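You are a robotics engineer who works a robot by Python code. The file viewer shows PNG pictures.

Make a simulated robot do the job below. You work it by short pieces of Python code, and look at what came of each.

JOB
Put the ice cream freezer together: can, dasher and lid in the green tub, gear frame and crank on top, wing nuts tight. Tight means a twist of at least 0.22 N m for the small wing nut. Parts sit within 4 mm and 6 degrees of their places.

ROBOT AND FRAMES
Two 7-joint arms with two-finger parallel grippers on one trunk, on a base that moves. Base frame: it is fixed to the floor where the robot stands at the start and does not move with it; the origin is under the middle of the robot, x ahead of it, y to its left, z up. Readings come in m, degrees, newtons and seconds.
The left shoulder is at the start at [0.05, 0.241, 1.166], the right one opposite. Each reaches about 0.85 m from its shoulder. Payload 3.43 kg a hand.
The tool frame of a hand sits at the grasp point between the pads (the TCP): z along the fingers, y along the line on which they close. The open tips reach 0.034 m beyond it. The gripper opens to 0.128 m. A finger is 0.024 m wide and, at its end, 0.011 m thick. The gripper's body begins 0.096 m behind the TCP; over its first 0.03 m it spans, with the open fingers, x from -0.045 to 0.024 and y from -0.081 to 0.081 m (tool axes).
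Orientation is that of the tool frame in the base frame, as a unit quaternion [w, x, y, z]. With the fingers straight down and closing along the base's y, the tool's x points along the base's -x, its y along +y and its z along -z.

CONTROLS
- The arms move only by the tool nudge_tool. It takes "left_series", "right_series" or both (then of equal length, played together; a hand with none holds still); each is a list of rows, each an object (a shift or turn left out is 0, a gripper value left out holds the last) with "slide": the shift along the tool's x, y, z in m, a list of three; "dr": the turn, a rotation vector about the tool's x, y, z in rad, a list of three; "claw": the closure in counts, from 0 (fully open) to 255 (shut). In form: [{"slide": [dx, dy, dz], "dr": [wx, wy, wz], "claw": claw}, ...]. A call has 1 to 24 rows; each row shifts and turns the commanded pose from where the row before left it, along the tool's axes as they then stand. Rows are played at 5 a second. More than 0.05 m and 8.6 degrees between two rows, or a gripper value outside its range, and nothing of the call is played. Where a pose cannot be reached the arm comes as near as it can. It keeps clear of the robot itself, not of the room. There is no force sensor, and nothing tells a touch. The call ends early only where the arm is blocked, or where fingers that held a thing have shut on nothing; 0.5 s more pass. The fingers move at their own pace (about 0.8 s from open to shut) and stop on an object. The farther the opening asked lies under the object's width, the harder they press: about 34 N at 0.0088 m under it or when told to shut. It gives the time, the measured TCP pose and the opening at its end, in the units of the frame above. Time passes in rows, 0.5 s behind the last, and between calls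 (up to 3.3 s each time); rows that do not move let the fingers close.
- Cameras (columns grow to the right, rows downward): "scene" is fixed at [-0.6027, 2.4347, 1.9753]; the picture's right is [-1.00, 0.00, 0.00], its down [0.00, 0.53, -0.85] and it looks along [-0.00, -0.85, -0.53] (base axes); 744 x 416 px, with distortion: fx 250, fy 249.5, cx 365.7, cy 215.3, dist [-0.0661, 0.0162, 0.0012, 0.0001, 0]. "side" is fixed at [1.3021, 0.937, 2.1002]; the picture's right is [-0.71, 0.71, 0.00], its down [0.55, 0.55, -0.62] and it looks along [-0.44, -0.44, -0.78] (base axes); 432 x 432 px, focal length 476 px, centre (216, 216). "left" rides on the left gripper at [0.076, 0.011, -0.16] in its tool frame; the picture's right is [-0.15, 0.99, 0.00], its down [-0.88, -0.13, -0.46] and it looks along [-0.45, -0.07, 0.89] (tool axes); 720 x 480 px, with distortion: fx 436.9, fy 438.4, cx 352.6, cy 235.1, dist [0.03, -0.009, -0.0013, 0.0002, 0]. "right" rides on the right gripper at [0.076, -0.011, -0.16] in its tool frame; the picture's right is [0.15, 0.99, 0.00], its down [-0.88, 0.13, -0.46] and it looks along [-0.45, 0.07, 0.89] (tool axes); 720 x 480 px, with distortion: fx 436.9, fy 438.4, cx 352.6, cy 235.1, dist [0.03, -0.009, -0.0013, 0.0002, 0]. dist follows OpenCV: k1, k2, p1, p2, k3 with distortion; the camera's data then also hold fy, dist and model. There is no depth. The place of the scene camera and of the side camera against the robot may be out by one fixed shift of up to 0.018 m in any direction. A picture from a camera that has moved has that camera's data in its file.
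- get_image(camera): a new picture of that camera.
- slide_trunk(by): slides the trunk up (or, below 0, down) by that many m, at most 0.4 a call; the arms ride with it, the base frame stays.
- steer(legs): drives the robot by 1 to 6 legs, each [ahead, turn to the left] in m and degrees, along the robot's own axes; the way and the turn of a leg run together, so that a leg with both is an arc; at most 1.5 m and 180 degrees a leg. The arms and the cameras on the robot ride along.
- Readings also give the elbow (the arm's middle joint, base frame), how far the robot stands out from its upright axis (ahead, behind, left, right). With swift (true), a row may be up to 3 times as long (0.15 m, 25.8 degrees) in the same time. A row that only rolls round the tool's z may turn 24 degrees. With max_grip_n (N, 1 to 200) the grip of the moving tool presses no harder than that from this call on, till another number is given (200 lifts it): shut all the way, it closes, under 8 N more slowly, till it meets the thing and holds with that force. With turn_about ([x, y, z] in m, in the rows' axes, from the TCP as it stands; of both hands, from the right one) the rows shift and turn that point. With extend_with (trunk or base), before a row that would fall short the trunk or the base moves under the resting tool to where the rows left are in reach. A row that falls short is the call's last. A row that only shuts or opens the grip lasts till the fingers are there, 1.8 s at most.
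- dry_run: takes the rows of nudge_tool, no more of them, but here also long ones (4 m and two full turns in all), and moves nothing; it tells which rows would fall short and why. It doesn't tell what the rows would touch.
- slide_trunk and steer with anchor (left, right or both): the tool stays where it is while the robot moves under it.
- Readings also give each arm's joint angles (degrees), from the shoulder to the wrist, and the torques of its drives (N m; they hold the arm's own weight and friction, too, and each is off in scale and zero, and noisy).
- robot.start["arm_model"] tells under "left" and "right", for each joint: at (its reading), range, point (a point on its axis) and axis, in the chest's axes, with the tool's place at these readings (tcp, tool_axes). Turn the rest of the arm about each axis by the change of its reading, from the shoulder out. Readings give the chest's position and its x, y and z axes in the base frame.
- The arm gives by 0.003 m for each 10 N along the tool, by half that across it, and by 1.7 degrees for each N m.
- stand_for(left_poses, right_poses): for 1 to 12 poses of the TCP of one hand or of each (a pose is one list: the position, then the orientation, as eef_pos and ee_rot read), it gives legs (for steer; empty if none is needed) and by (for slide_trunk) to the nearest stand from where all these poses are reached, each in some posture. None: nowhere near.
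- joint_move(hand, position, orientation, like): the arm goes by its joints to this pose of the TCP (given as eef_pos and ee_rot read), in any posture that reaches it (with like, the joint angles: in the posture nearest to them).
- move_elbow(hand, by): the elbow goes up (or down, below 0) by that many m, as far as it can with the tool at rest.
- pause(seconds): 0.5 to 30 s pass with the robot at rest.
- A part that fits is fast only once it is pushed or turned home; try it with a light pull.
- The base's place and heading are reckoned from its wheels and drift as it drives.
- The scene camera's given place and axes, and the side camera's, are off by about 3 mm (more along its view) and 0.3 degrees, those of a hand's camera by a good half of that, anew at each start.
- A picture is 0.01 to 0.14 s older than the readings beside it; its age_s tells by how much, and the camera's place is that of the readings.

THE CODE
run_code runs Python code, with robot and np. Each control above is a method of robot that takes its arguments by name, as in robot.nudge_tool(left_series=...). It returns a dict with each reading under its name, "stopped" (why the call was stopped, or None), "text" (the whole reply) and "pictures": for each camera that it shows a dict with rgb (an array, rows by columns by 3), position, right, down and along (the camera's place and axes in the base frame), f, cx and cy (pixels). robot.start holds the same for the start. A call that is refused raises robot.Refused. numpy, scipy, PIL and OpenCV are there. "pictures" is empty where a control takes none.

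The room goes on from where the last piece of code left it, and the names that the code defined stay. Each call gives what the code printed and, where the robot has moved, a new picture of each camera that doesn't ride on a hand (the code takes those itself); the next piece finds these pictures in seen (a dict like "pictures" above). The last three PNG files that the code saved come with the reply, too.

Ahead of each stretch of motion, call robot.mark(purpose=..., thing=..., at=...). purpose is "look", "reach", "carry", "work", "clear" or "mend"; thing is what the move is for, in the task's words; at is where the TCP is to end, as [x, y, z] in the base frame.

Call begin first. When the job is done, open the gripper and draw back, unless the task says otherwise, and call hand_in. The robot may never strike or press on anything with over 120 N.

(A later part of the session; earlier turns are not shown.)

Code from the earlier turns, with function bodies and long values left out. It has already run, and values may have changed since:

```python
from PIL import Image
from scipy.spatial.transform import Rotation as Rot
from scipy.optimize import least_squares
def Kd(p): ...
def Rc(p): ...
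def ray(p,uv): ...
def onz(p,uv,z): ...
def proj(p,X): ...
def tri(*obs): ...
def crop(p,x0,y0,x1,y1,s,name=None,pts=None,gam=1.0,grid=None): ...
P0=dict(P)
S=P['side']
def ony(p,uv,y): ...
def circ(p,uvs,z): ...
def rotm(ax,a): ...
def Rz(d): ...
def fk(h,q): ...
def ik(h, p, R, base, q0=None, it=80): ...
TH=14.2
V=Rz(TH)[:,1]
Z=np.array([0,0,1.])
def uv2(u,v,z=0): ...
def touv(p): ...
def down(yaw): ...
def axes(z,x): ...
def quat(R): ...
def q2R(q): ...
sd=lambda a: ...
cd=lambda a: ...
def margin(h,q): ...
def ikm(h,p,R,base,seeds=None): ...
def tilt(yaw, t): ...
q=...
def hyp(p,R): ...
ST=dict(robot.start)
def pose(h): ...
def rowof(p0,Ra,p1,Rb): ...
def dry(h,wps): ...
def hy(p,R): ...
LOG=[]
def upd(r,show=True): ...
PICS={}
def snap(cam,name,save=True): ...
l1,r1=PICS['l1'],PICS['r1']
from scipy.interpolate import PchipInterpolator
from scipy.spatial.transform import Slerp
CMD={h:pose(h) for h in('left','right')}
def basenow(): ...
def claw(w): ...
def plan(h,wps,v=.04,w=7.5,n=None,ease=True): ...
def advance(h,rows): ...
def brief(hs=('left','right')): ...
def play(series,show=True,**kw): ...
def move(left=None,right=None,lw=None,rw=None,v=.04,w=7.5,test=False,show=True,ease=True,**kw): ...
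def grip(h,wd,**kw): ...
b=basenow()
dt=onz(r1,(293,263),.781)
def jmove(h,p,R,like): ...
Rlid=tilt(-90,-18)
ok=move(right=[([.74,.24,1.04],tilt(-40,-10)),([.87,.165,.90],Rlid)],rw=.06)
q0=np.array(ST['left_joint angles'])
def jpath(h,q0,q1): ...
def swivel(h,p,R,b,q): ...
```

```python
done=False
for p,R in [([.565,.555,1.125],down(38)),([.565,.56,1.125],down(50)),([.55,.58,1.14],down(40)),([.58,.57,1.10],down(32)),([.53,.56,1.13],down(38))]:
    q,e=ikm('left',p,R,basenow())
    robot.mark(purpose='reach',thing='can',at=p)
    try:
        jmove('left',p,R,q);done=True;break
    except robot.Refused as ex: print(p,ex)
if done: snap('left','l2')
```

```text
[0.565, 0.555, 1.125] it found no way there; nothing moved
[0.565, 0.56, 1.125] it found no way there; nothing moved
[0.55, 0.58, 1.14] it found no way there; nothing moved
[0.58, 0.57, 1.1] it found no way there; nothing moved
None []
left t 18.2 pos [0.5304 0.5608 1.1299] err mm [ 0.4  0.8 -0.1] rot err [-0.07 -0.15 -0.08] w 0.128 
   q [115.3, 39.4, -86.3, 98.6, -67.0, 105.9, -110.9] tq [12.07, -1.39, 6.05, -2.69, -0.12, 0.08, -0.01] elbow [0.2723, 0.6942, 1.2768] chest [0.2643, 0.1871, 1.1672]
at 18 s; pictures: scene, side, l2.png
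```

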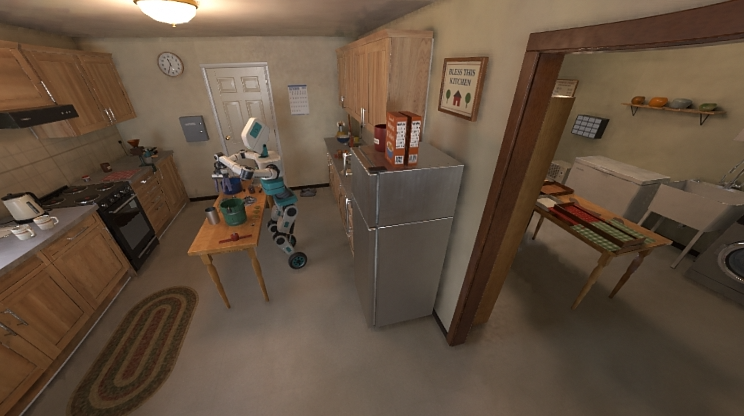

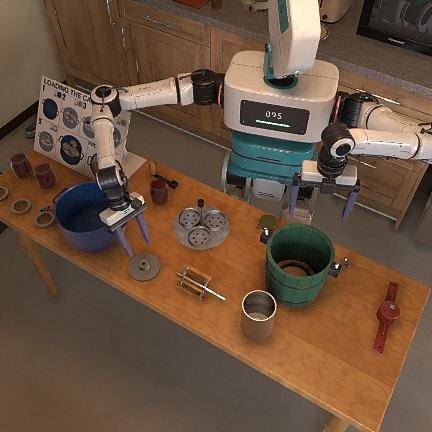

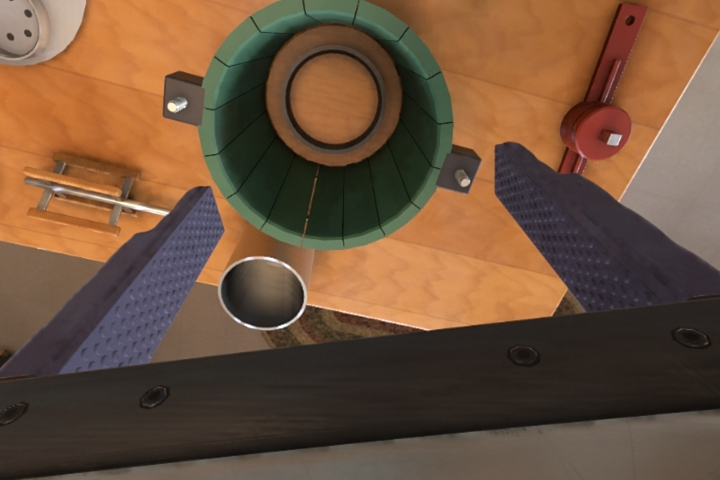

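```python
l2,r2=PICS['l2'],PICS['r2']
crop(l2,150,0,495,340,4,'a.png',gam=.7)
crop(l2,0,0,190,250,5,'b.png',gam=.8)
crop(l2,530,0,720,200,6,'c.png',gam=.7)
```

```text
at 18 s; pictures: a.png, b.png, c.png
```

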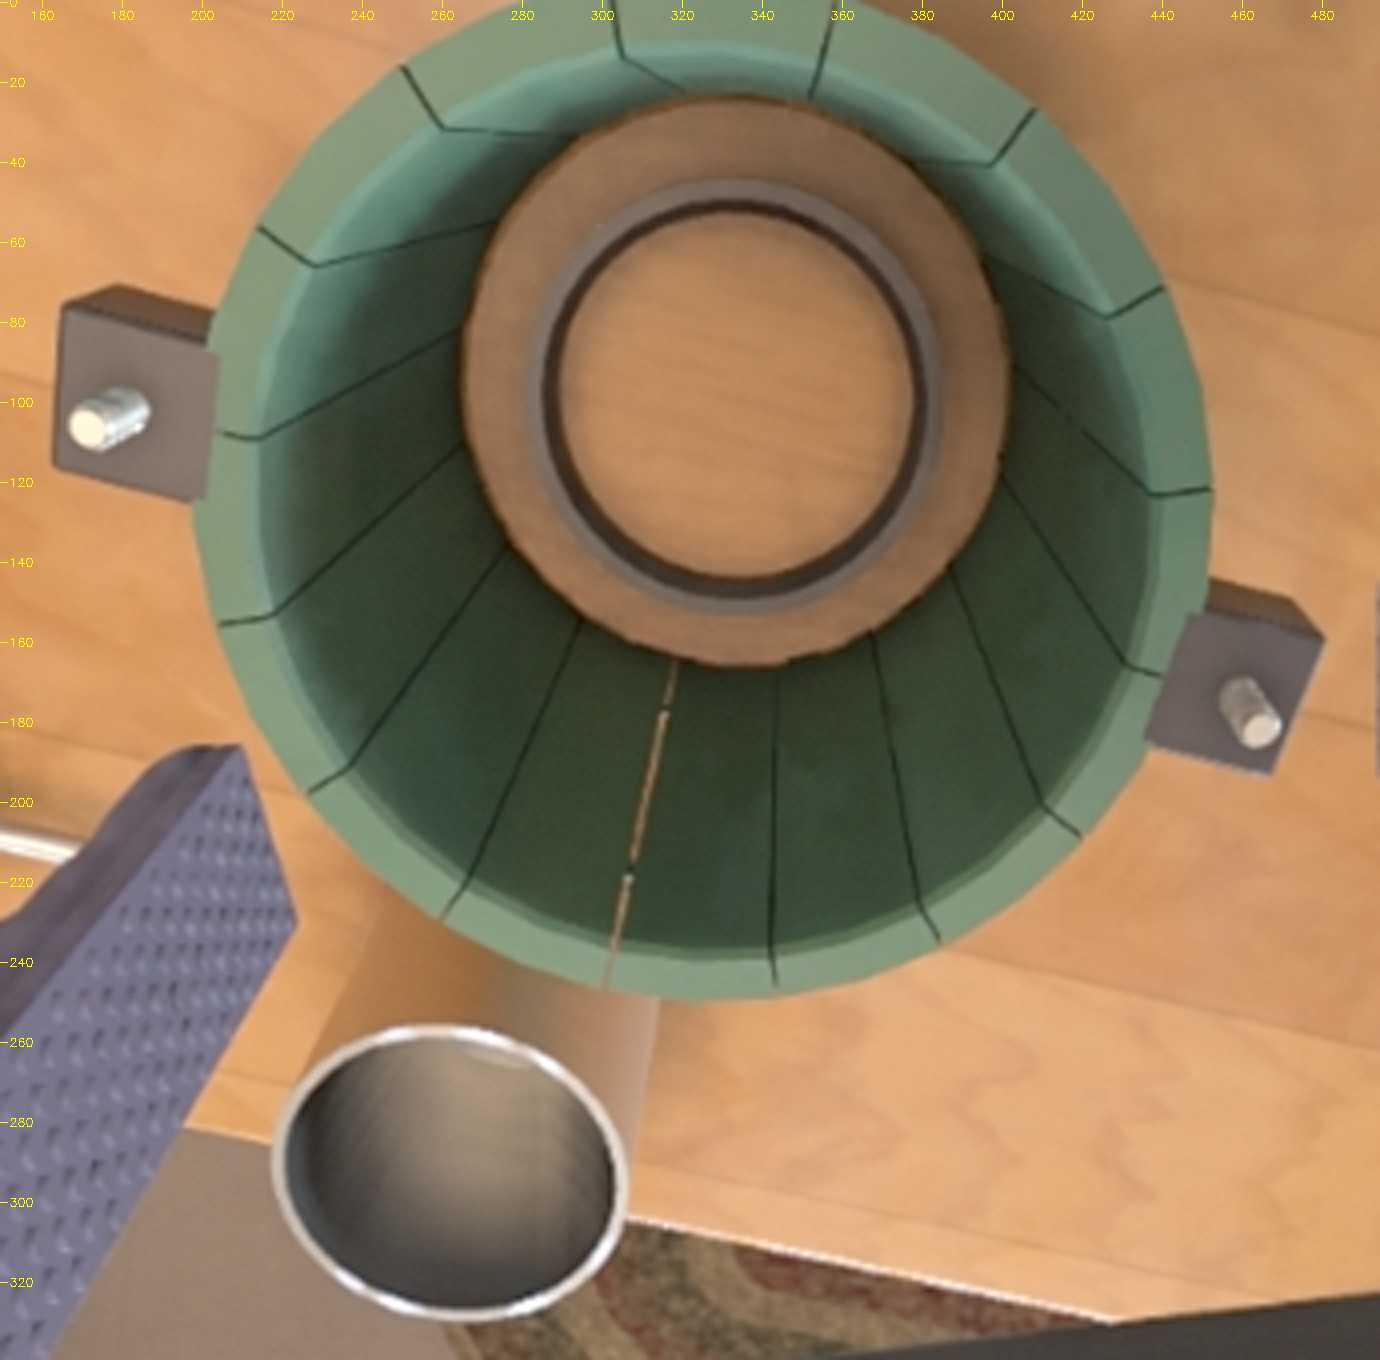

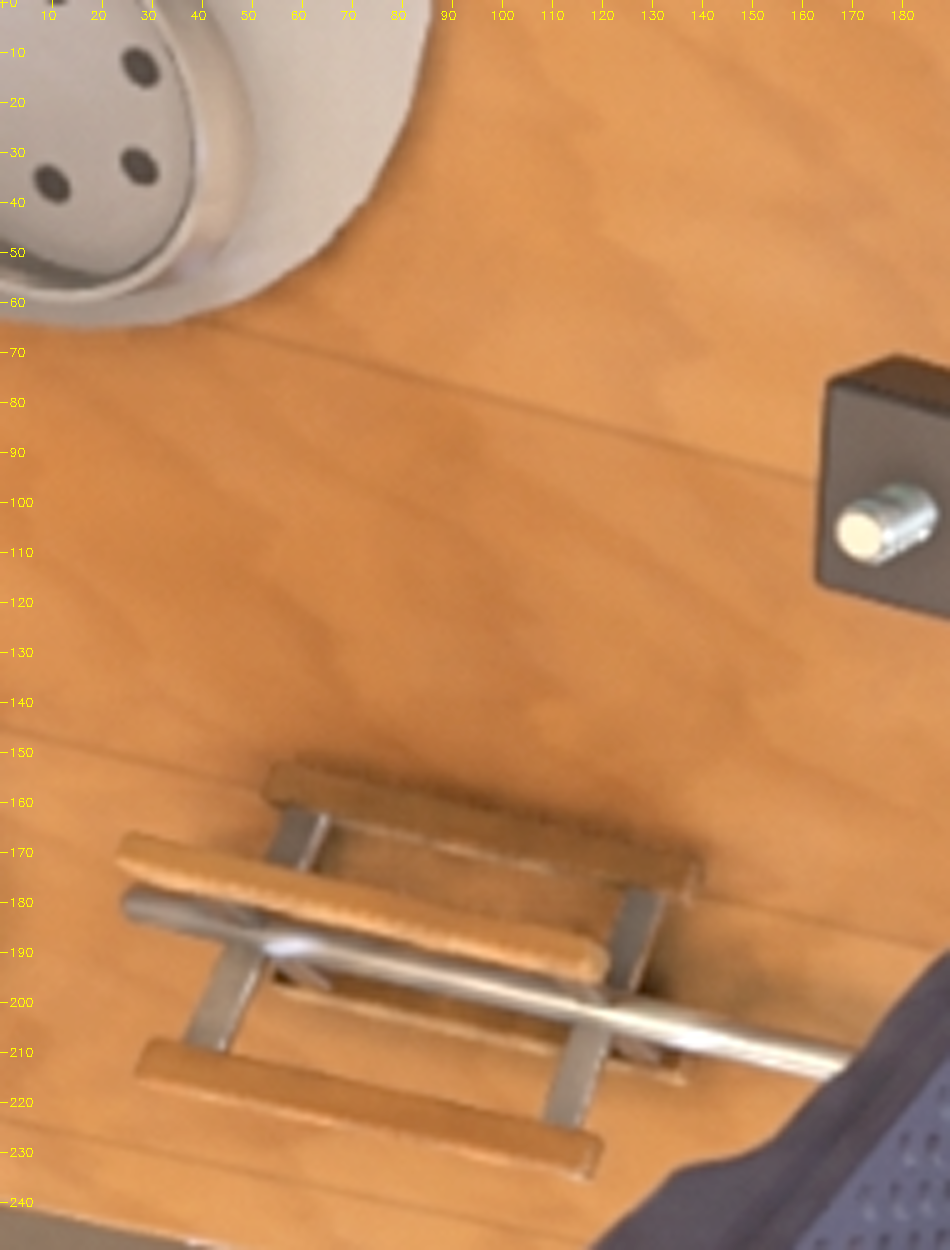

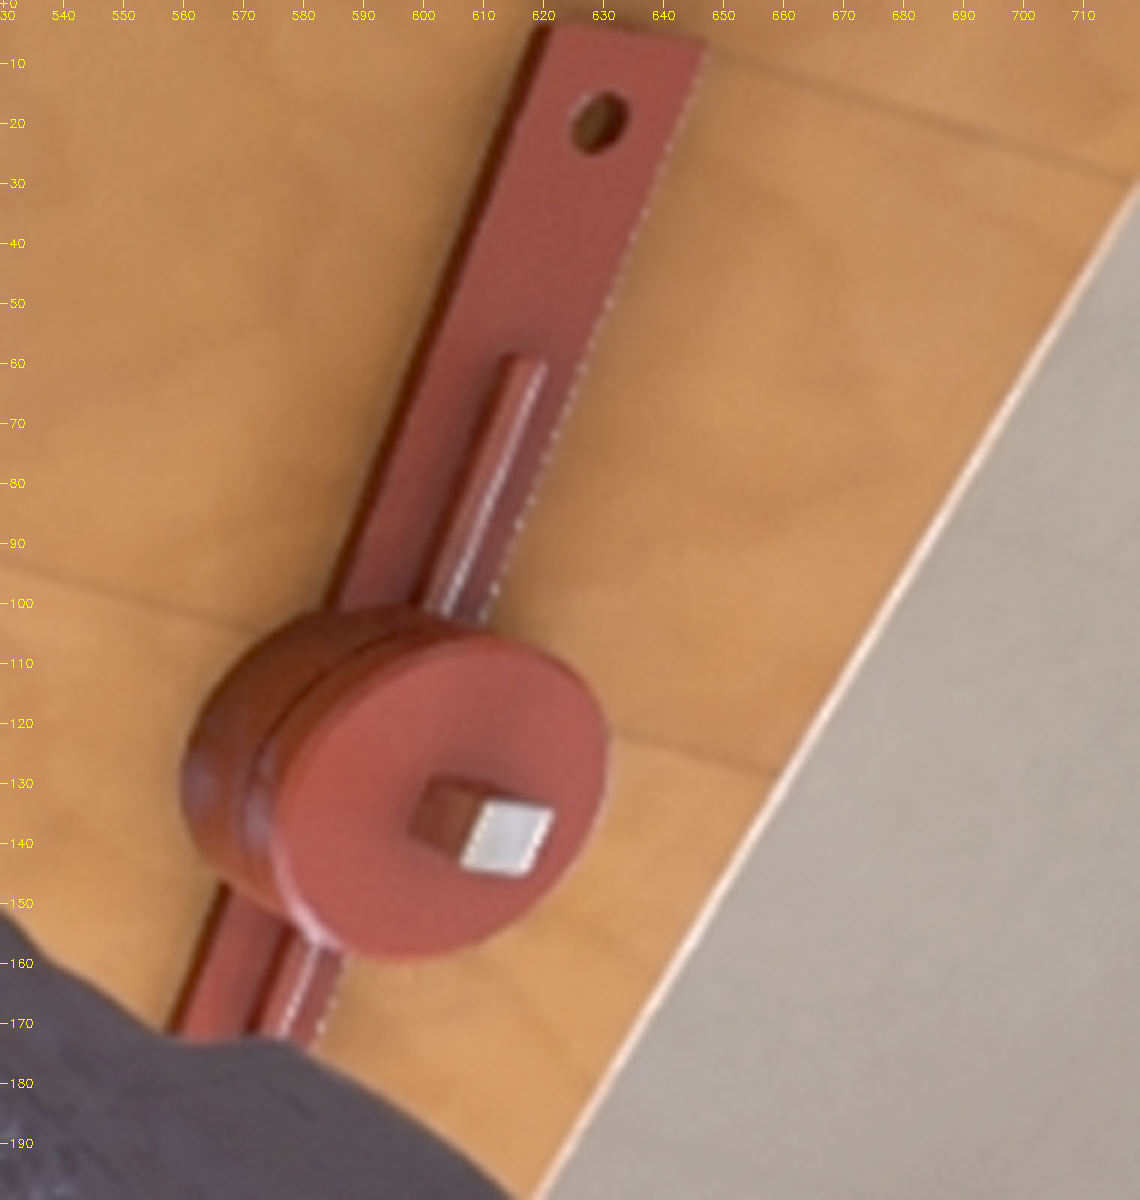

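```python
def mosaic(ims,name,cols=3):
    H=max(i.shape[0] for i in ims);W=max(i.shape[1] for i in ims);rows=(len(ims)+cols-1)//cols
    M=np.zeros((rows*(H+4),cols*(W+4),3),np.uint8)
    for k,i in enumerate(ims): M[k//cols*(H+4):k//cols*(H+4)+i.shape[0],k%cols*(W+4):k%cols*(W+4)+i.shape[1]]=i
    Image.fromarray(M).save(name)
mosaic([crop(l2,180,175,240,245,7,gam=.6),crop(r1,180,140,240,210,7,gam=.6),crop(r2,255,150,315,220,7,gam=.6),crop(l2,475,135,535,205,7,gam=.6),crop(r1,465,180,525,250,7,gam=.6),crop(r2,400,170,460,240,7,gam=.6)],'a.png')
mosaic([crop(r1,110,0,220,90,5),crop(r2,0,20,110,130,5),crop(l1,0,125,110,255,5),crop(P0['right'],430,240,540,370,5),crop(P0['left'],270,290,380,360,5),crop(r2,0,150,110,260,5)],'b.png')
```

```text
at 18 s; pictures: a.png, b.png
```

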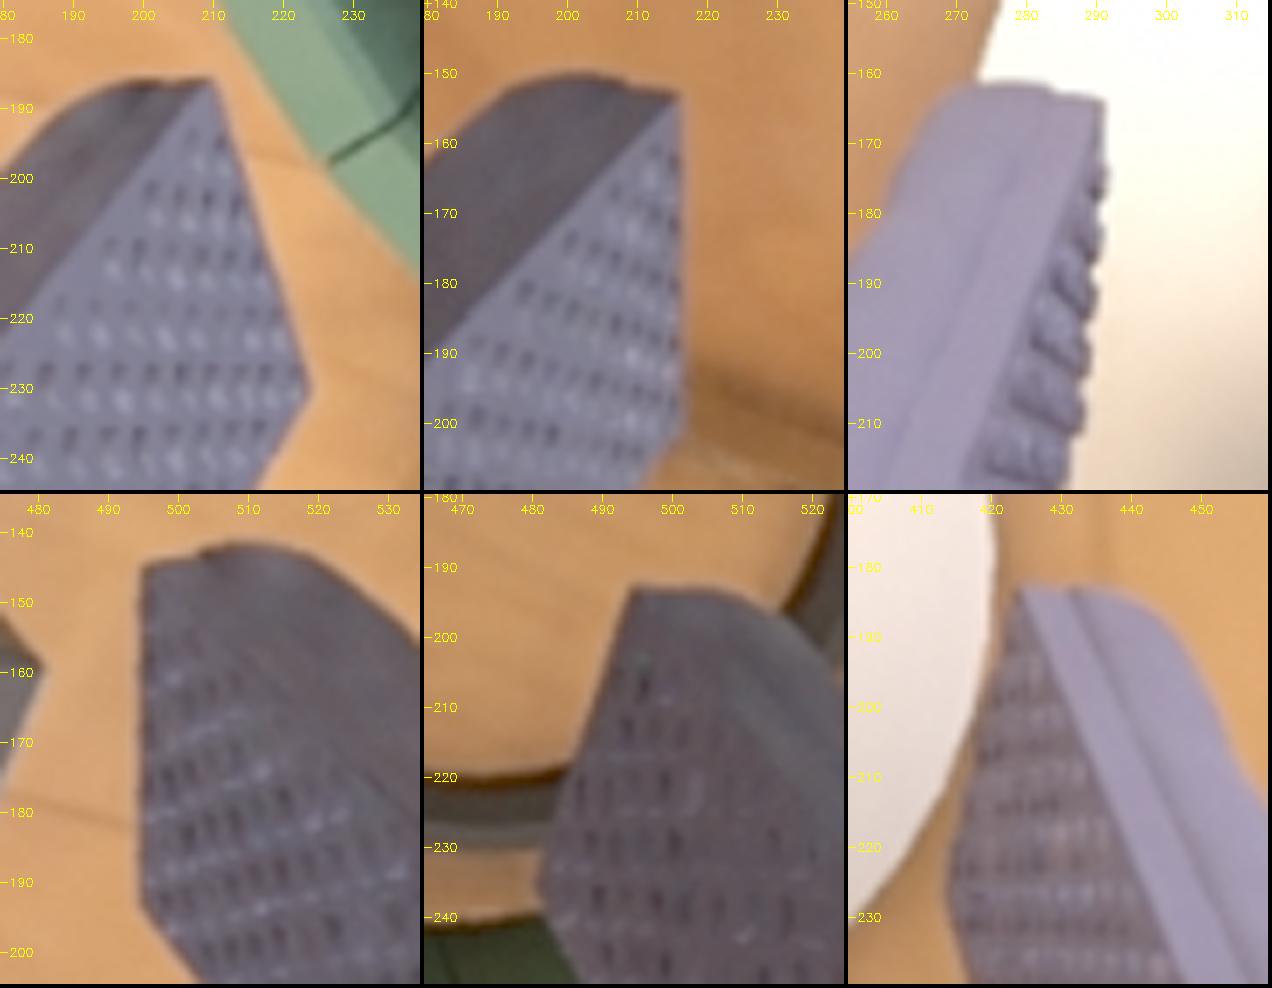

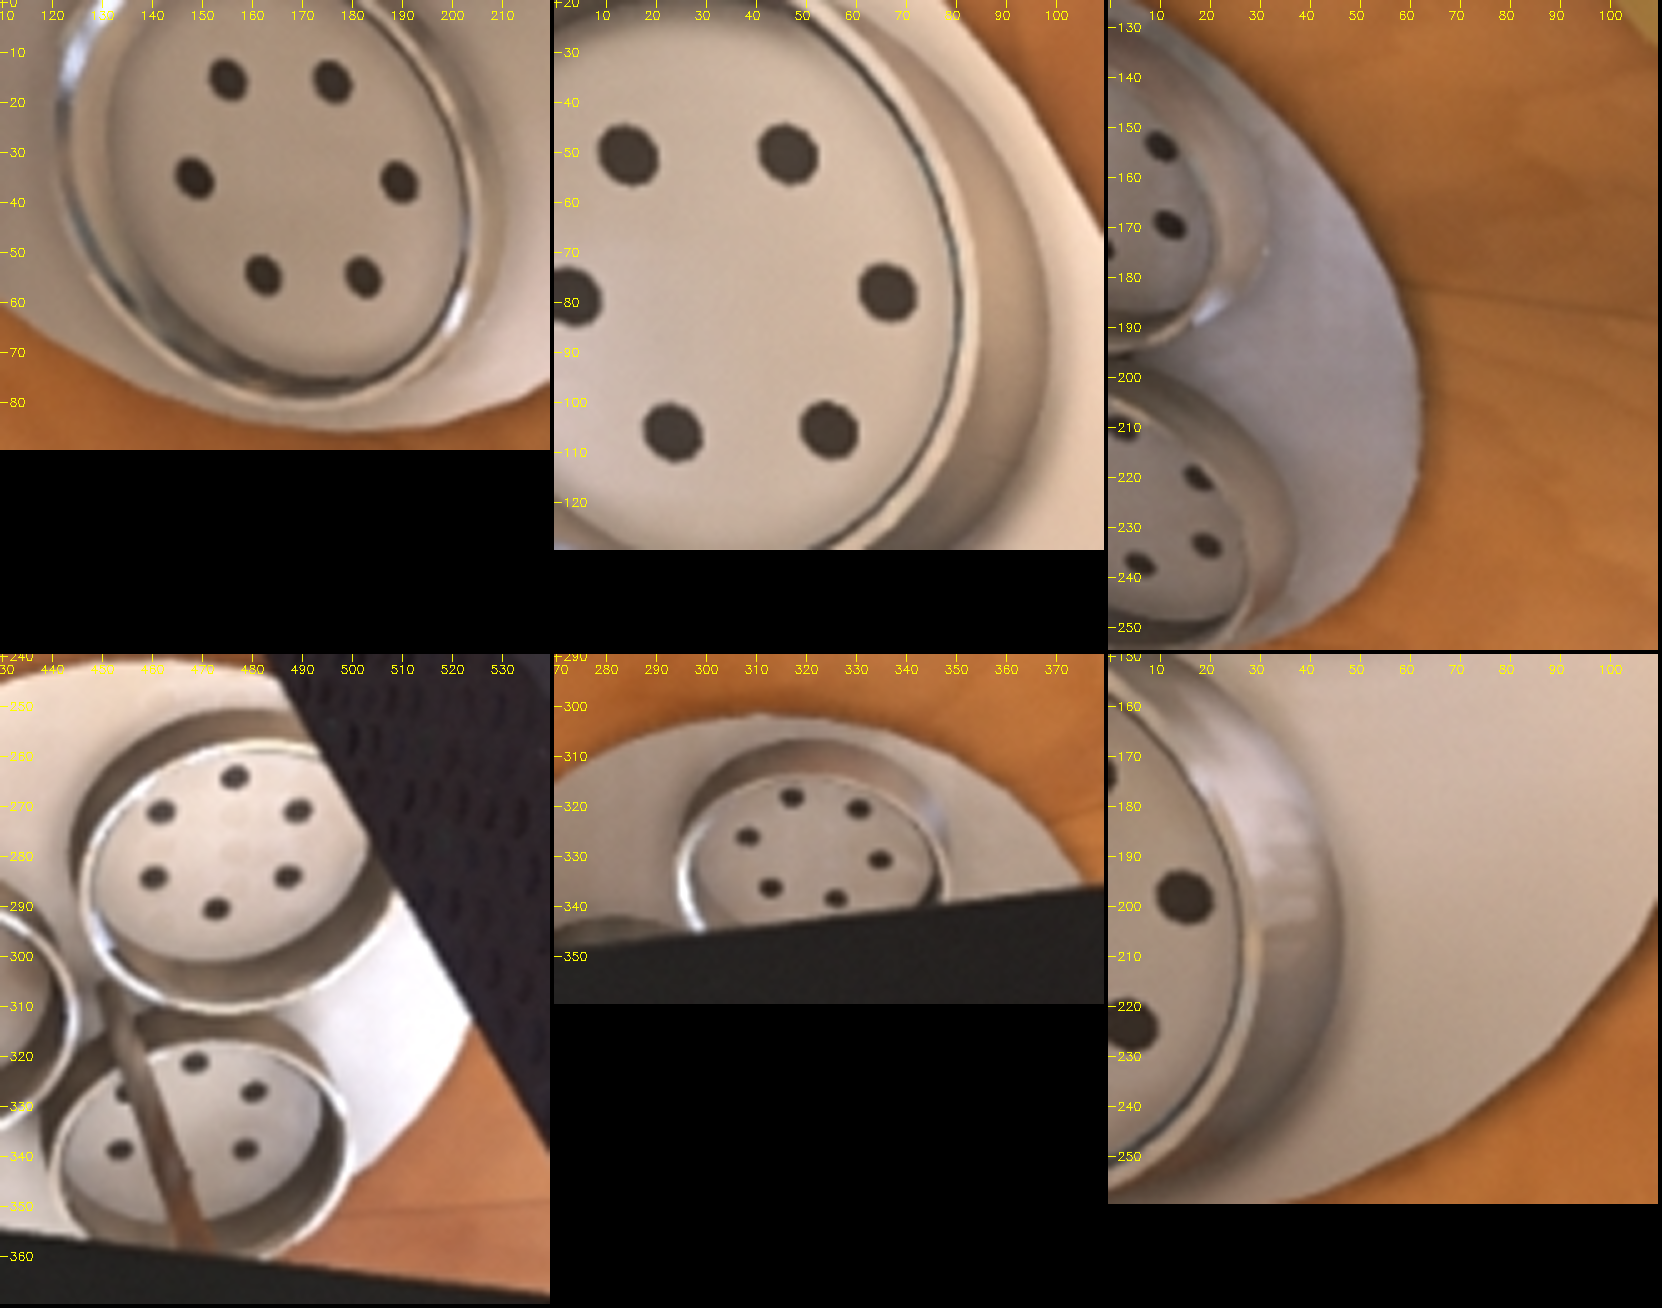

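```python
def cp(x0,y0,s): return lambda X,Y:(x0+X/s-.5,y0+Y/s-.5)
OBS={}
def ob(pic,f,**kw):
    for k,v in kw.items(): OBS.setdefault(k,{})[pic]=np.array(f(*v) if f else v,float)
ob('l2',cp(150,0,4),k1=(218,624),k2=(307,793),k3=(440,919),k4=(604,988),k5=(776,991),k6=(942,945),k7=(1083,838),k9=(1212,490),k10=(1167,287),k11=(1037,108),k14=(402,65),k15=(257,227),sR=(89,427),sL=(1259,731),eRn=(63,305),eRf=(51,465),eLn=(1326,637),eLf=(1271,775),eLi=(1189,612))
ob('r1',cp(360,80,4),k1=(175,668),k2=(193,834),k3=(281,968),k4=(417,1053),k5=(584,1085),k9=(1205,716),k10=(1243,534),k11=(1194,357),k12=(1052,225),k13=(838,164),k14=(599,200),k15=(388,316),sR=(193,503),sL=(1207,956),eRn=(160,355),eRf=(80,497),eLn=(1246,859),eLi=(1140,819),nutL=(1206,47))
ob('l1',cp(190,120,4),k13=(77,561),k12=(255,554),k11=(424,606),k10=(552,704),k9=(625,825),sq=(1288,641),nutL=(784,150))
ob('l2',cp(530,0,6),sq=(507,838))
def blob(p,uv,r=7,dark=True):
    g=p['rgb'].astype(float).mean(2);u,v=uv
    for _ in range(3):
        yy,xx=np.mgrid[0:g.shape[0],0:g.shape[1]];m=(xx-u)**2+(yy-v)**2<r*r
        a=g[m] if dark else -g[m];lo,hi=np.percentile(a,3),np.percentile(a,80)
        w=np.clip((hi-a)/(hi-lo)*2-.5,0,1);u,v=(xx[m]*w).sum()/w.sum(),(yy[m]*w).sum()/w.sum()
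    return np.array([u,v])
ob('r1',None,lid=blob(r1,(29.5,177.5),9));ob('r2',None,lid=blob(r2,(347,182),14))
H={'r1':[(155,15.5),(176,16),(148.4,35),(189.4,36),(162,54.6),(182,55)],'r2':[(14.4,50.5),(46.3,50.4),(66.2,78),(23.2,106),(54.5,105.6),(14.8,198.3)],'l2':[(27.6,12.9),(27.4,32.9),(10,36.3)],'l1':[(17.6,220),(19.2,233.7),(6,237.4)]}
reg=[]
for n,L in H.items():
    for uv in L:
        uv=blob(PICS[n],uv,9 if n=='r2' else 6.5 if n!='l1' else 5);X=onz(PICS[n],uv,.762)
        k=[i for i,Y in enumerate(reg) if np.linalg.norm(X-Y)<.009]
        if not k: reg.append(X);k=[len(reg)-1]
        ob(n,None,**{'h%d'%k[0]:uv});print(n,k,X)
# nominal mounts
for n,h in(('l0','left'),('r0','right')):
    p=dict(P0[h]);p['tcp']=np.array(robot.start[h+'_eef_pos']);p['R']=q2R(robot.start[h+'_ee_rot']);p['cam']=h;PICS[n]=p
for n in('l0','l1','l2','r0','r1','r2'):
    p=PICS[n];print(n,p['R'].T@(p['position']-p['tcp']),(Rc(p)@p['R']).ravel())
print([robot.get_image(camera='left')['pictures']['left']['position'] for i in range(2)],l2['position'])
```

```text
r1 [0] [0.6494 0.1967 0.762 ]
r1 [1] [0.6365 0.2121 0.762 ]
r1 [2] [0.6693 0.2001 0.762 ]
r1 [3] [0.6435 0.2308 0.762 ]
r1 [4] [0.6761 0.2188 0.762 ]
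r1 [5] [0.6633 0.2342 0.762 ]
r2 [3] [0.6425 0.2292 0.762 ]
r2 [5] [0.6622 0.2325 0.762 ]
r2 [4] [0.675  0.2173 0.762 ]
r2 [0] [0.6484 0.1951 0.762 ]
r2 [2] [0.6681 0.1985 0.762 ]
r2 [6] [0.644  0.1329 0.762 ]
l2 [3] [0.6399 0.2263 0.762 ]
l2 [5] [0.6599 0.2296 0.762 ]
l2 [4] [0.6728 0.2141 0.762 ]
l1 [3] [0.6411 0.226  0.762 ]
l1 [5] [0.6606 0.2299 0.762 ]
l1 [4] [0.6736 0.2145 0.762 ]
l0 [ 0.0756  0.0098 -0.1569] [-0.147   0.9891 -0.0011 -0.8802 -0.1313 -0.456  -0.4512 -0.0661  0.89  ]
l1 [ 0.0758  0.0117 -0.1589] [-0.1472  0.9891 -0.002  -0.88   -0.1319 -0.4563 -0.4516 -0.0654  0.8898]
l2 [ 0.0762  0.0101 -0.1586] [-0.1459  0.9893 -0.0023 -0.8804 -0.1309 -0.4558 -0.4512 -0.0645  0.8901]
r0 [ 0.0757 -0.012  -0.1593] [ 0.1462  0.9893 -0.0016 -0.8796  0.1292 -0.4578 -0.4527  0.0683  0.8891]
r1 [ 0.0757 -0.0115 -0.1606] [ 0.1455  0.9894  0.0003 -0.8804  0.1296 -0.4562 -0.4514  0.0661  0.8899]
r2 [ 0.076  -0.0111 -0.1575] [ 0.1458  0.9893  0.0019 -0.8815  0.1308 -0.4537 -0.4491  0.0644  0.8911]
[array([0.4637, 0.5221, 1.2884]), array([0.4637, 0.5221, 1.2884])] [0.4637 0.5221 1.2884]
at 18 s; pictures: none, as the robot has not moved
```

```python
from scipy.sparse import lil_matrix
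MT={'left':np.array([.0757,.0112,-.1597]),'right':np.array([.0757,-.0112,-.1597])};MR={}
for h,sg in(('left',1),('right',-1)):
    r_=np.array([-sg*.1463,.9892,0]);r_/=np.linalg.norm(r_);a_=np.array([-.4513,-sg*.0667,.8899]);a_-=r_*(a_@r_);a_/=np.linalg.norm(a_)
    MR[h]=np.array([r_,np.cross(a_,r_),a_])
def tpose(p):
    h=p['cam'];R=Rc(p).T@MR[h];return p['position']-R@MT[h],R
CAL={'left':np.zeros(6),'right':np.zeros(6)};PN={}
def setcam(p,pos,M):
    d=dict(p);d['position']=pos;d['right'],d['down'],d['along']=M;return d
def toolcam(p,c=None):
    h=p['cam'];c=CAL[h] if c is None else c
    return setcam(p,MT[h]+c[:3],Rot.from_rotvec(c[3:]).as_matrix()@MR[h])
def cal(n,c=None,e=None):
    p=PICS[n];t,R=tpose(p);tc=toolcam(p,c)
    e=PN.get(n,np.zeros(6)) if e is None else e
    t=t+e[:3];R=Rot.from_rotvec(e[3:]).as_matrix()@R
    d=setcam(p,t+R@tc['position'],Rc(tc)@R.T);d['tcp'],d['R']=t,R;return d
TIPS=[('l2',1,-.064,(210,185.7)),('l2',-1,-.064,(224.2,230.3)),('l2',1,.064,(494.6,144.7)),('l2',-1,.064,(494.2,193.3)),
('r1',1,-.06385,(216.2,152.7)),('r1',-1,-.06385,(216.9,201)),('r1',1,.06385,(493.9,192.3)),('r1',-1,.06385,(480.1,236)),('r2',1,-.0302,(291.3,163.6)),('r2',1,.0302,(423.7,182.2)),('r2',-1,.0302,(413.1,227))]
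def bundle(show=True,sp=.0004,sr=.05):
    names=[k for k in OBS if len(OBS[k])>1];pics=sorted({n for k in names for n in OBS[k]})
    X0=np.array([tri(*[(cal(n),uv) for n,uv in OBS[k].items()])[0] for k in names])
    idx={n:[i for i,k in enumerate(names) if n in OBS[k]] for n in pics};uvs={n:np.array([OBS[names[i]][n] for i in idx[n]]) for n in pics}
    def un(x): return {'left':x[:6],'right':x[6:12]},x[12:15],dict(zip(pics,x[15:15+6*len(pics)].reshape(-1,6))),x[15+6*len(pics):].reshape(-1,3)
    def res(x,parts=False):
        c,g,e,X=un(x);r={}
        for n in pics: r[n]=(proj(cal(n,c[PICS[n]['cam']],e[n]),X[idx[n]])-uvs[n]).ravel()/.4
        r['tips']=np.concatenate([(proj(toolcam(PICS[n],c[PICS[n]['cam']]),[sx*(.012+g[0]),y+np.sign(y)*g[1],.034+g[2]])-uv)/.4 for n,sx,y,uv in TIPS])
        r['prior']=np.r_[x[:12]/np.tile([.0015]*3+[np.radians(.18)]*3,2),g/.001,np.concatenate([e[n]/np.array([sp]*3+[np.radians(sr)]*3) for n in pics])]
        return r if parts else np.concatenate(list(r.values()))
    s=least_squares(res,np.r_[CAL['left'],CAL['right'],np.zeros(3+6*len(pics)),X0.ravel()],x_scale=.001,loss='soft_l1',f_scale=2)
    c,g,e,X=un(s.x);CAL.update(c);PN.update(e)
    if show:
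        print({k:round(float(np.sqrt((v**2).mean())),2) for k,v in res(s.x,True).items()},'tip',g*1000)
        for h in c:print(h,c[h][:3]*1000,np.degrees(c[h][3:]))
        for n in e:print(n,np.round(e[n][:3]*1000,2),np.round(np.degrees(e[n][3:]),2))
    return dict(zip(names,X))
PT=bundle()
for k,v in PT.items():print(k,v)
K_=np.array([v for k,v in PT.items() if k[0]=='k']);A=np.c_[2*K_[:,:2],np.ones(len(K_))];s=np.linalg.lstsq(A,(K_[:,:2]**2).sum(1),rcond=None)[0];print(s[:2],np.sqrt(s[2]+s[0]**2+s[1]**2),K_[:,2].mean(),(PT['sL']+PT['sR'])/2,np.linalg.norm(PT['sL']-PT['sR']))
print(tpose(r2)[0]-CMD['right'][0],tpose(l2)[0]-CMD['left'][0])
```

```text
{'l1': 0.33, 'l2': 0.47, 'r1': 0.4, 'r2': 0.1, 'tips': 0.64, 'prior': 0.65} tip [-0.3699  0.5813 -1.6873]
left [-1.9702 -0.2429  2.4906] [0.2334 0.0318 0.0019]
right [ 1.4721 -1.0794  0.0844] [0.0345 0.0051 0.0007]
l1 [0.27 0.22 0.12] [ 0.02 -0.01 -0.  ]
l2 [-0.27  0.01  0.34] [-0.03 -0.01  0.02]
r1 [ 0.09 -0.   -0.58] [ 0.01 -0.    0.01]
r2 [-0.09 -0.22  0.03] [-0.01  0.    0.01]
k1 [0.617  0.4712 0.9435]
k2 [0.6424 0.5004 0.9434]
k3 [0.6543 0.5367 0.9456]
k4 [0.6517 0.5753 0.9455]
k5 [0.6338 0.609  0.9457]
k9 [0.496  0.6295 0.944 ]
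k10 [0.4702 0.6004 0.9441]
k11 [0.4572 0.5637 0.9439]
k14 [0.5059 0.4639 0.9437]
k15 [0.5428 0.4514 0.944 ]
sR [0.5847 0.4418 0.9648]
sL [0.5274 0.6583 0.9638]
eRn [0.5731 0.4256 0.9449]
eRf [0.6021 0.4328 0.9453]
eLn [0.5091 0.6672 0.9422]
eLi [0.5175 0.6386 0.9464]
k12 [0.4596 0.5249 0.944 ]
k13 [0.4765 0.4891 0.9445]
nutL [0.3734 0.6265 0.7694]
sq [0.4384 0.8266 0.8227]
lid [0.8662 0.1786 0.7919]
h0 [0.6484 0.196  0.7642]
h2 [0.668  0.1994 0.7643]
h3 [0.6424 0.2299 0.7641]
h4 [0.6749 0.2181 0.7642]
h5 [0.6621 0.2333 0.7641]
[0.5556 0.5495] 0.09932213237391428 0.9443175254117109 [0.5561 0.55   0.9643] 0.22396433456820963
[-0.0019  0.001   0.0006] [ 0.0005 -0.0001 -0.0012]
at 18 s; pictures: none, as the robot has not moved
```

```python
from scipy.ndimage import map_coordinates, gaussian_filter
def cpts(c,r,n=72,a0=0,a1=360,R=np.eye(3)):
    a=np.radians(np.linspace(a0,a1,n,endpoint=False));return np.array(c)+r*np.c_[np.cos(a),np.sin(a),0*a]@R.T
def edges(p,c,r,wid=2.5,n=72,a0=0,a1=360,R=np.eye(3),pol=0):
    a=proj(p,cpts(c,r,n,a0,a1,R));t=proj(p,cpts(c,r,n,a0+.5,a1+.5,R))-a;o=proj(p,cpts(c,r*1.02,n,a0,a1,R))-a
    nn=np.c_[t[:,1],-t[:,0]];nn/=np.linalg.norm(nn,axis=1)[:,None];nn*=np.sign((nn*o).sum(1))[:,None]
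    im=gaussian_filter(p['rgb'].astype(float),(.6,.6,0));ts=np.arange(-wid,wid+.01,.1)
    Q=a[:,None]+nn[:,None]*ts[None,:,None]
    def smp(Q): return np.stack([map_coordinates(im[...,k],[Q[...,1],Q[...,0]],order=3,mode='nearest') for k in range(3)],-1)
    D=smp(Q+nn[:,None]*.5)-smp(Q-nn[:,None]*.5);G=np.linalg.norm(D,axis=2) if pol==0 else pol*D.sum(2)
    j=G.argmax(1);ok=(j>0)&(j<len(ts)-1)&(G.max(1)>4)
    return Q[np.arange(len(j)),j][ok]
def fitcirc(ps,c,r,fixz=False,fixr=False,wid=2.5,arcs=None,R=np.eye(3),pol=0,its=3):
    c=np.array(c,float)
    for it in range(its):
        E=[edges(p,c,r,wid if it==0 else min(wid,2),72,*(arcs[i] if arcs else (0,360)),R=R,pol=pol) for i,p in enumerate(ps)]
        rays=[ray(p,e) for p,e in zip(ps,E)];c0=c.copy();r0=r
        def res(x):
            cc=c0+R@np.array([x[0],x[1],0 if fixz else x[2]]);rr=r0+(0 if fixr else x[3]);o=[]
            for p,v in zip(ps,rays):
                t=((cc-p['position'])@R[:,2])/(v@R[:,2]);X=p['position']+v*t[:,None]
                o.append((np.linalg.norm(X-cc,axis=1)-rr)/t*437)
            return np.concatenate(o+[x*.01])
        s=least_squares(res,np.zeros(4),x_scale=.001,loss='cauchy',f_scale=.4);x=s.x
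        c=c0+R@np.array([x[0],x[1],0 if fixz else x[2]]);r=r0+(0 if fixr else x[3])
    return c,round(float(r),5),round(float(np.median(abs(s.fun))),2),[len(e) for e in E]
L1,L2,R1,R2=cal('l1'),cal('l2'),cal('r1'),cal('r2')
f=cp(150,0,4)
for z in (.76,.77,.78): print(z,'ring floor',circ(L2,[f(558,390),f(735,211),f(914,395),f(738,576)],z),'ring top in',circ(L2,[f(541,390),f(735,198),f(929,395),f(738,598)],z))
g=cp(360,80,4)
for z in (.76,.77,.78): print(z,'ring floor',circ(R1,[g(311,490),g(440,563),g(620,467),g(654,365),g(618,265)],z),'ring top in',circ(R1,[g(302,502),g(440,591),g(634,484),g(684,370),g(640,258)],z))
for z in (.89,.895,.9): print(z,'can',circ(L2,[f(272,1160),f(440,1024),f(629,1180),f(470,1320)],z),circ(R1,[g(2,1021),g(90,1002),g(190,1026),g(255,1093)],z))
print('lid',fitcirc([R1,R2],[.8662,.1786,.768],.049,wid=4),'hub',fitcirc([R1,R2],[.8662,.1786,.792],.016,wid=3),'hole',fitcirc([R1,R2],[.8662,.1786,.792],.0057))
```

```text
0.76 ring floor (array([0.5603, 0.5509]), np.float64(0.0515), np.float64(0.00038)) ring top in (array([0.562 , 0.5515]), np.float64(0.0564), np.float64(0.00022))
0.77 ring floor (array([0.5585, 0.5504]), np.float64(0.0505), np.float64(0.00037)) ring top in (array([0.5601, 0.551 ]), np.float64(0.0553), np.float64(0.00022))
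0.78 ring floor (array([0.5567, 0.5498]), np.float64(0.0495), np.float64(0.00036)) ring top in (array([0.5583, 0.5504]), np.float64(0.0542), np.float64(0.00022))
0.76 ring floor (array([0.5583, 0.5581]), np.float64(0.0522), np.float64(0.00043)) ring top in (array([0.5587, 0.5617]), np.float64(0.0576), np.float64(0.00156))
0.77 ring floor (array([0.5575, 0.5534]), np.float64(0.0511), np.float64(0.00042)) ring top in (array([0.5579, 0.557 ]), np.float64(0.0564), np.float64(0.00153))
0.78 ring floor (array([0.5567, 0.5488]), np.float64(0.0501), np.float64(0.00042)) ring top in (array([0.5571, 0.5523]), np.float64(0.0552), np.float64(0.00149))
0.89 can (array([0.7566, 0.5741]), np.float64(0.0488), np.float64(0.00015)) (array([0.7538, 0.5759]), np.float64(0.0465), np.float64(8e-05))
0.895 can (array([0.7529, 0.5734]), np.float64(0.0482), np.float64(0.00015)) (array([0.7505, 0.5725]), np.float64(0.0458), np.float64(8e-05))
0.9 can (array([0.7493, 0.5728]), np.float64(0.0475), np.float64(0.00015)) (array([0.7471, 0.5691]), np.float64(0.0451), np.float64(8e-05))
lid (array([0.8663, 0.1785, 0.7734]), 0.05143, 0.17, [57, 30]) hub (array([0.8662, 0.1786, 0.7919]), 0.01674, 0.1, [71, 72]) hole (array([0.8663, 0.1786, 0.7919]), 0.00581, 0.07, [72, 72])
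at 18 s; pictures: none, as the robot has not moved
```

```python
Rcan=tilt(42,14)
robot.mark(purpose='reach',thing='can',at=[.753,.573,.877])
move(left=[([.70,.57,1.04],tilt(41,10)),([.753,.573,.955],Rcan)])
snap('left','l3');L3=cal('l3')
print(L3['tcp']-CMD['left'][0])
print(fitcirc([L3,L2],[.753,.573,.895],.048,wid=3,pol=-1))
```

```text
left t 20.4 pos [0.7542 0.5723 0.9559] err mm [ 1.2 -0.7  0.9] rot err [-0.2   0.4  -0.33] w 0.128 
   q [97.7, 9.6, -100.8, 60.5, -90.6, 78.8, -118.9] tq [17.24, 1.19, 5.75, -1.24, -0.39, -0.23, 0.01] elbow [0.4219, 0.6073, 1.207] chest [0.2636, 0.1852, 1.1673]
[ 0.0004 -0.0003 -0.0024]
(array([0.7546, 0.5738, 0.8933]), 0.04836, 0.13, [36, 72])
at 20 s; pictures: scene, side, l3.png
```

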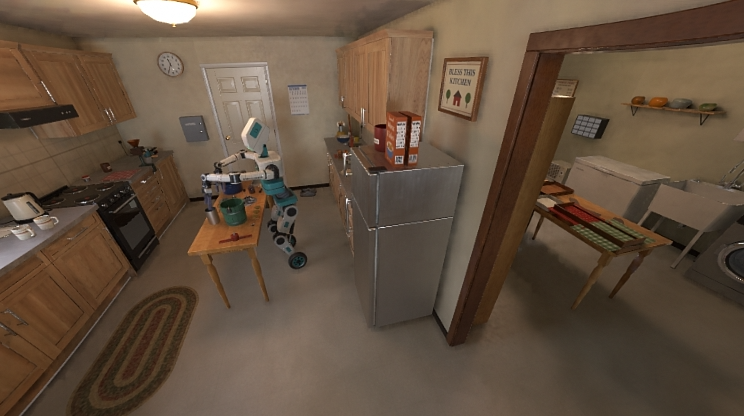

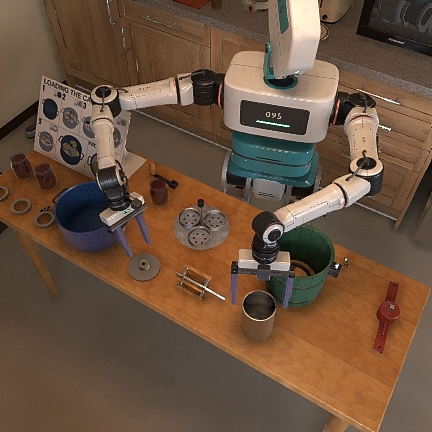

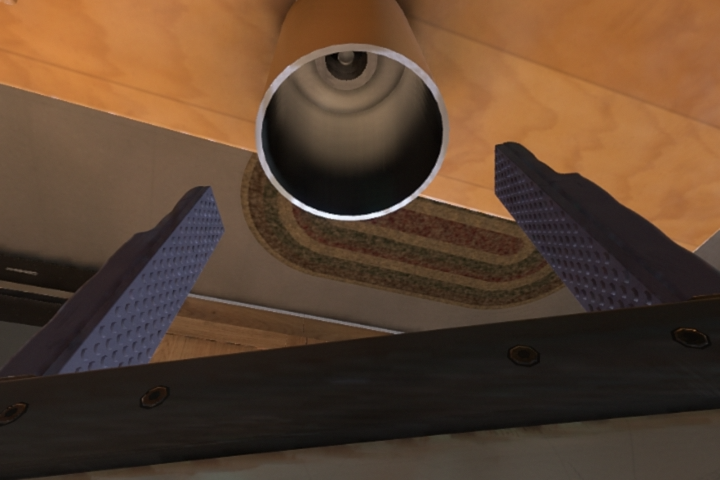

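```python
crop(L3,290,30,410,130,8,'a.png',gam=.6)
can=np.array([.7546,.5738,.8933])
move(left=[([.7543,.5740,.878],Rcan)],v=.03,lw=.116)
grip('left',0)
snap('left','l4');L4=cal('l4');print(L4['tcp'],L4['tcp']-CMD['left'][0])
c4=fitcirc([L4],can,.04836,fixr=True,wid=4,pol=-1);print(c4)
```

```text
left t 21.6 pos [0.7539 0.5742 0.8793] err mm [-0.4  0.2  1.3] rot err [-0.15 -0.08 -0.22] w 0.116 
   q [90.8, 9.3, -103.8, 60.0, -95.0, 71.6, -117.1] tq [17.28, 0.65, 5.4, -0.82, -0.33, -0.18, -0.01] elbow [0.4196, 0.6084, 1.1649] chest [0.2636, 0.1851, 1.1673]
left t 22.7 pos [0.7538 0.5742 0.8793] err mm [-0.5  0.2  1.3] rot err [-0.15 -0.08 -0.22] w 0.0957 
   q [90.8, 9.3, -103.8, 60.1, -95.0, 71.6, -117.0] tq [16.67, 0.26, 6.04, -0.43, -0.19, -0.27, -0.04] elbow [0.4196, 0.6084, 1.1649] chest [0.2636, 0.1852, 1.1673]
[0.7526 0.5733 0.877 ] [-0.0017 -0.0007 -0.001 ]
(array([0.7537, 0.574 , 0.8914]), 0.04836, 0.23, [47])
at 23 s; pictures: scene, side, a.png, l4.png
```

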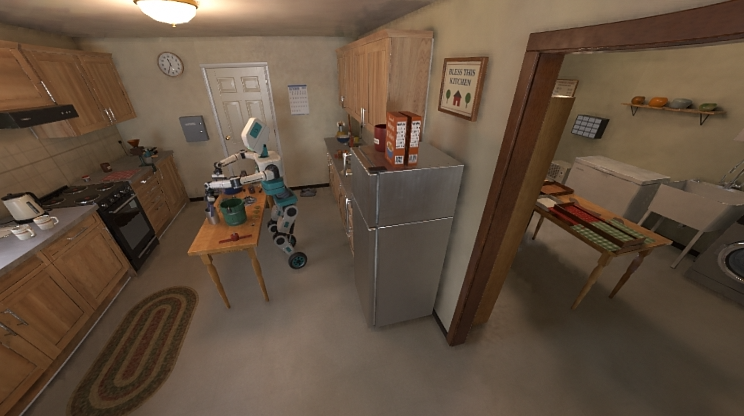

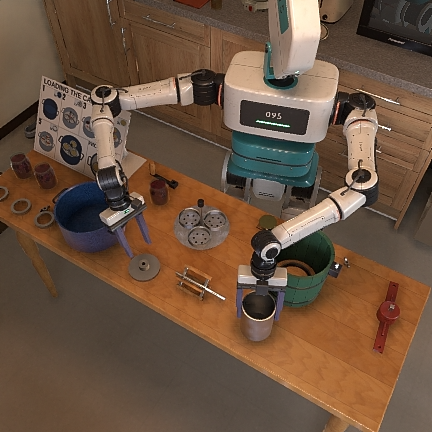

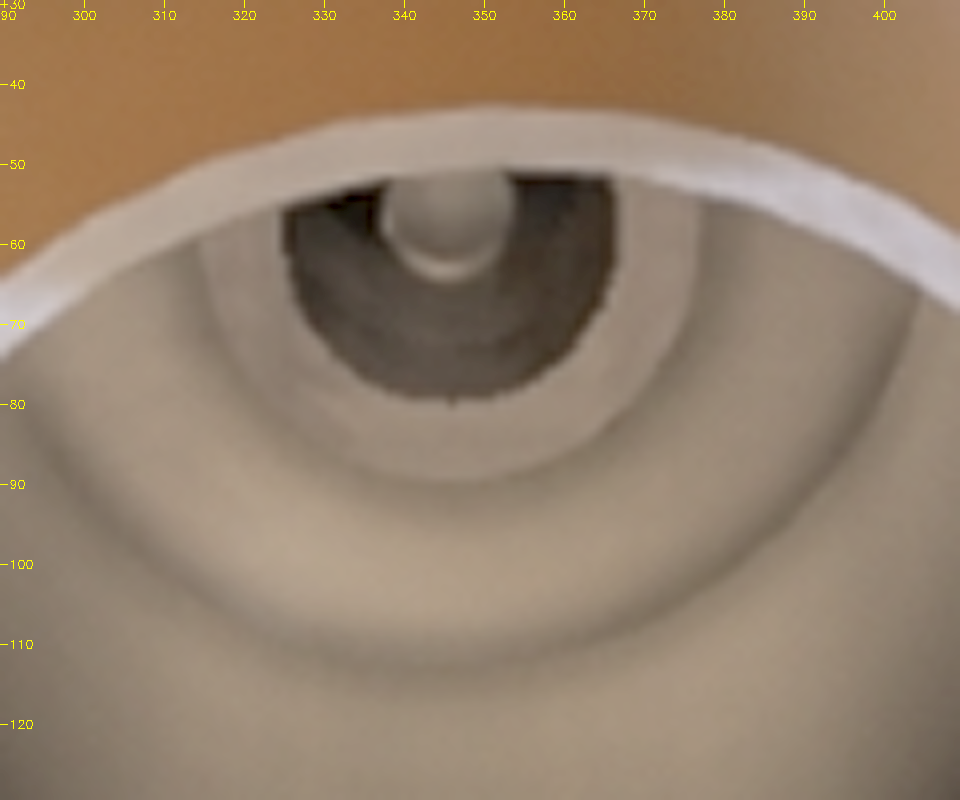

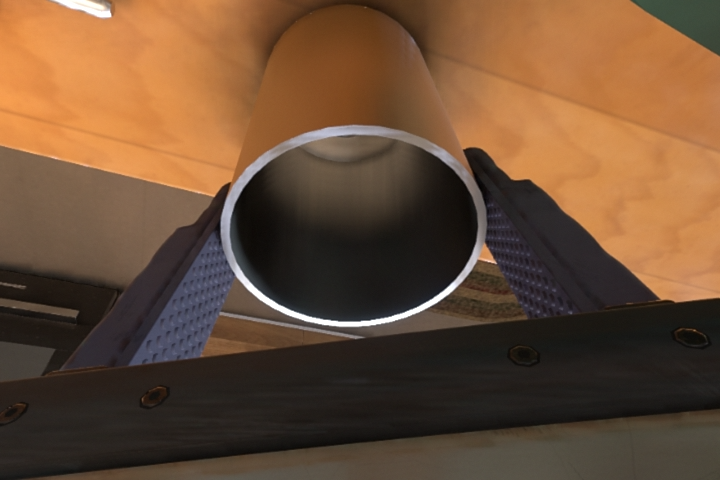

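```python
TC=np.array([.5560,.5498,0])
off=L4['tcp']-c4[0];off[2]=0;print(off)
robot.mark(purpose='carry',thing='can',at=list(TC+off+Z*.897))
move(left=[([.748,.573,1.04],Rcan),([.71,.568,1.095],Rcan),([.60,.555,1.105],Rcan),(TC+off+Z*1.075+[.008,0,0],Rcan),(TC+off+Z*1.0,Rcan),(TC+off+Z*.925,Rcan,.03)])
snap('left','l5');L5=cal('l5');print(L5['tcp'],L5['tcp']-CMD['left'][0])
print(fitcirc([L5],L5['tcp']+c4[0]-L4['tcp'],.04836,fixr=True,wid=4,pol=-1))
```

```text
[-0.0011 -0.0006  0.    ]
NOTE stopped in row 7 (left hand): the held thing left the tool; the commanded pose is now the measured one []
left t 24.5 pos [0.7235 0.5691 1.0842] err mm [0. 0. 0.] rot err [0. 0. 0.] w 0.0458 
   q [109.4, 13.2, -94.6, 64.8, -85.0, 91.3, -119.0] tq [15.69, 0.68, 5.65, -2.25, -0.37, -0.14, -0.02] elbow [0.3977, 0.6144, 1.2654] chest [0.2639, 0.1851, 1.1673]
[0.7234 0.569  1.0817] [-0.0001 -0.0001 -0.0025]
(array([0.7248, 0.5701, 1.0973]), 0.04836, 0.27, [24])
at 25 s; pictures: scene, side, l5.png
```

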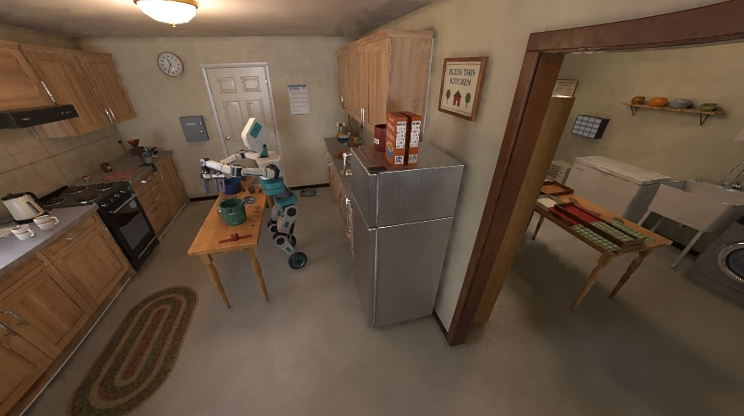

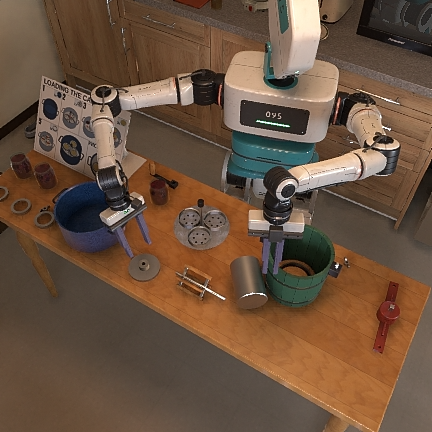

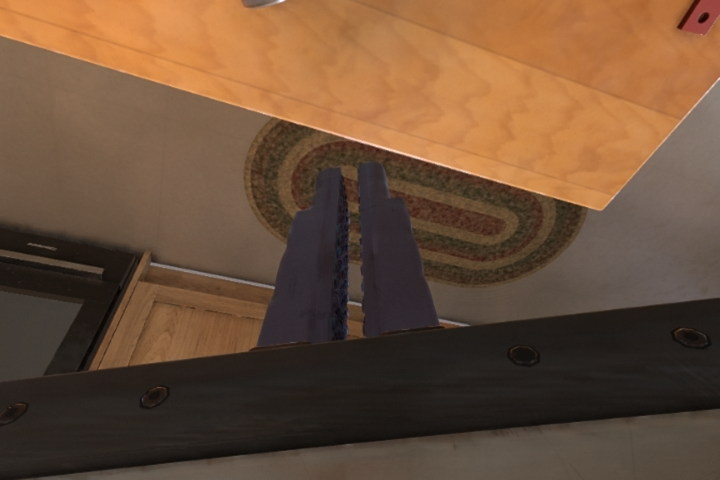

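```python
s1=snap('side','s1',False);c1=snap('scene','c1',False);snap('left','l6');snap('right','r3',False)
mosaic([crop(S,165,205,355,350,5),crop(s1,165,205,355,350,5)],'a.png',2)
crop(c1,180,170,280,260,8,'b.png')
for l in LOG[-4:]:print(l['time'],l['left_joint torques'],l['left_gripper_width'])
```

```text
20.4 [17.24, 1.19, 5.75, -1.24, -0.39, -0.23, 0.01] 0.128
21.6 [17.28, 0.65, 5.4, -0.82, -0.33, -0.18, -0.01] 0.116
22.7 [16.67, 0.26, 6.04, -0.43, -0.19, -0.27, -0.04] 0.0957
24.5 [15.69, 0.68, 5.65, -2.25, -0.37, -0.14, -0.02] 0.0458
at 25 s; pictures: l6.png, a.png, b.png
```

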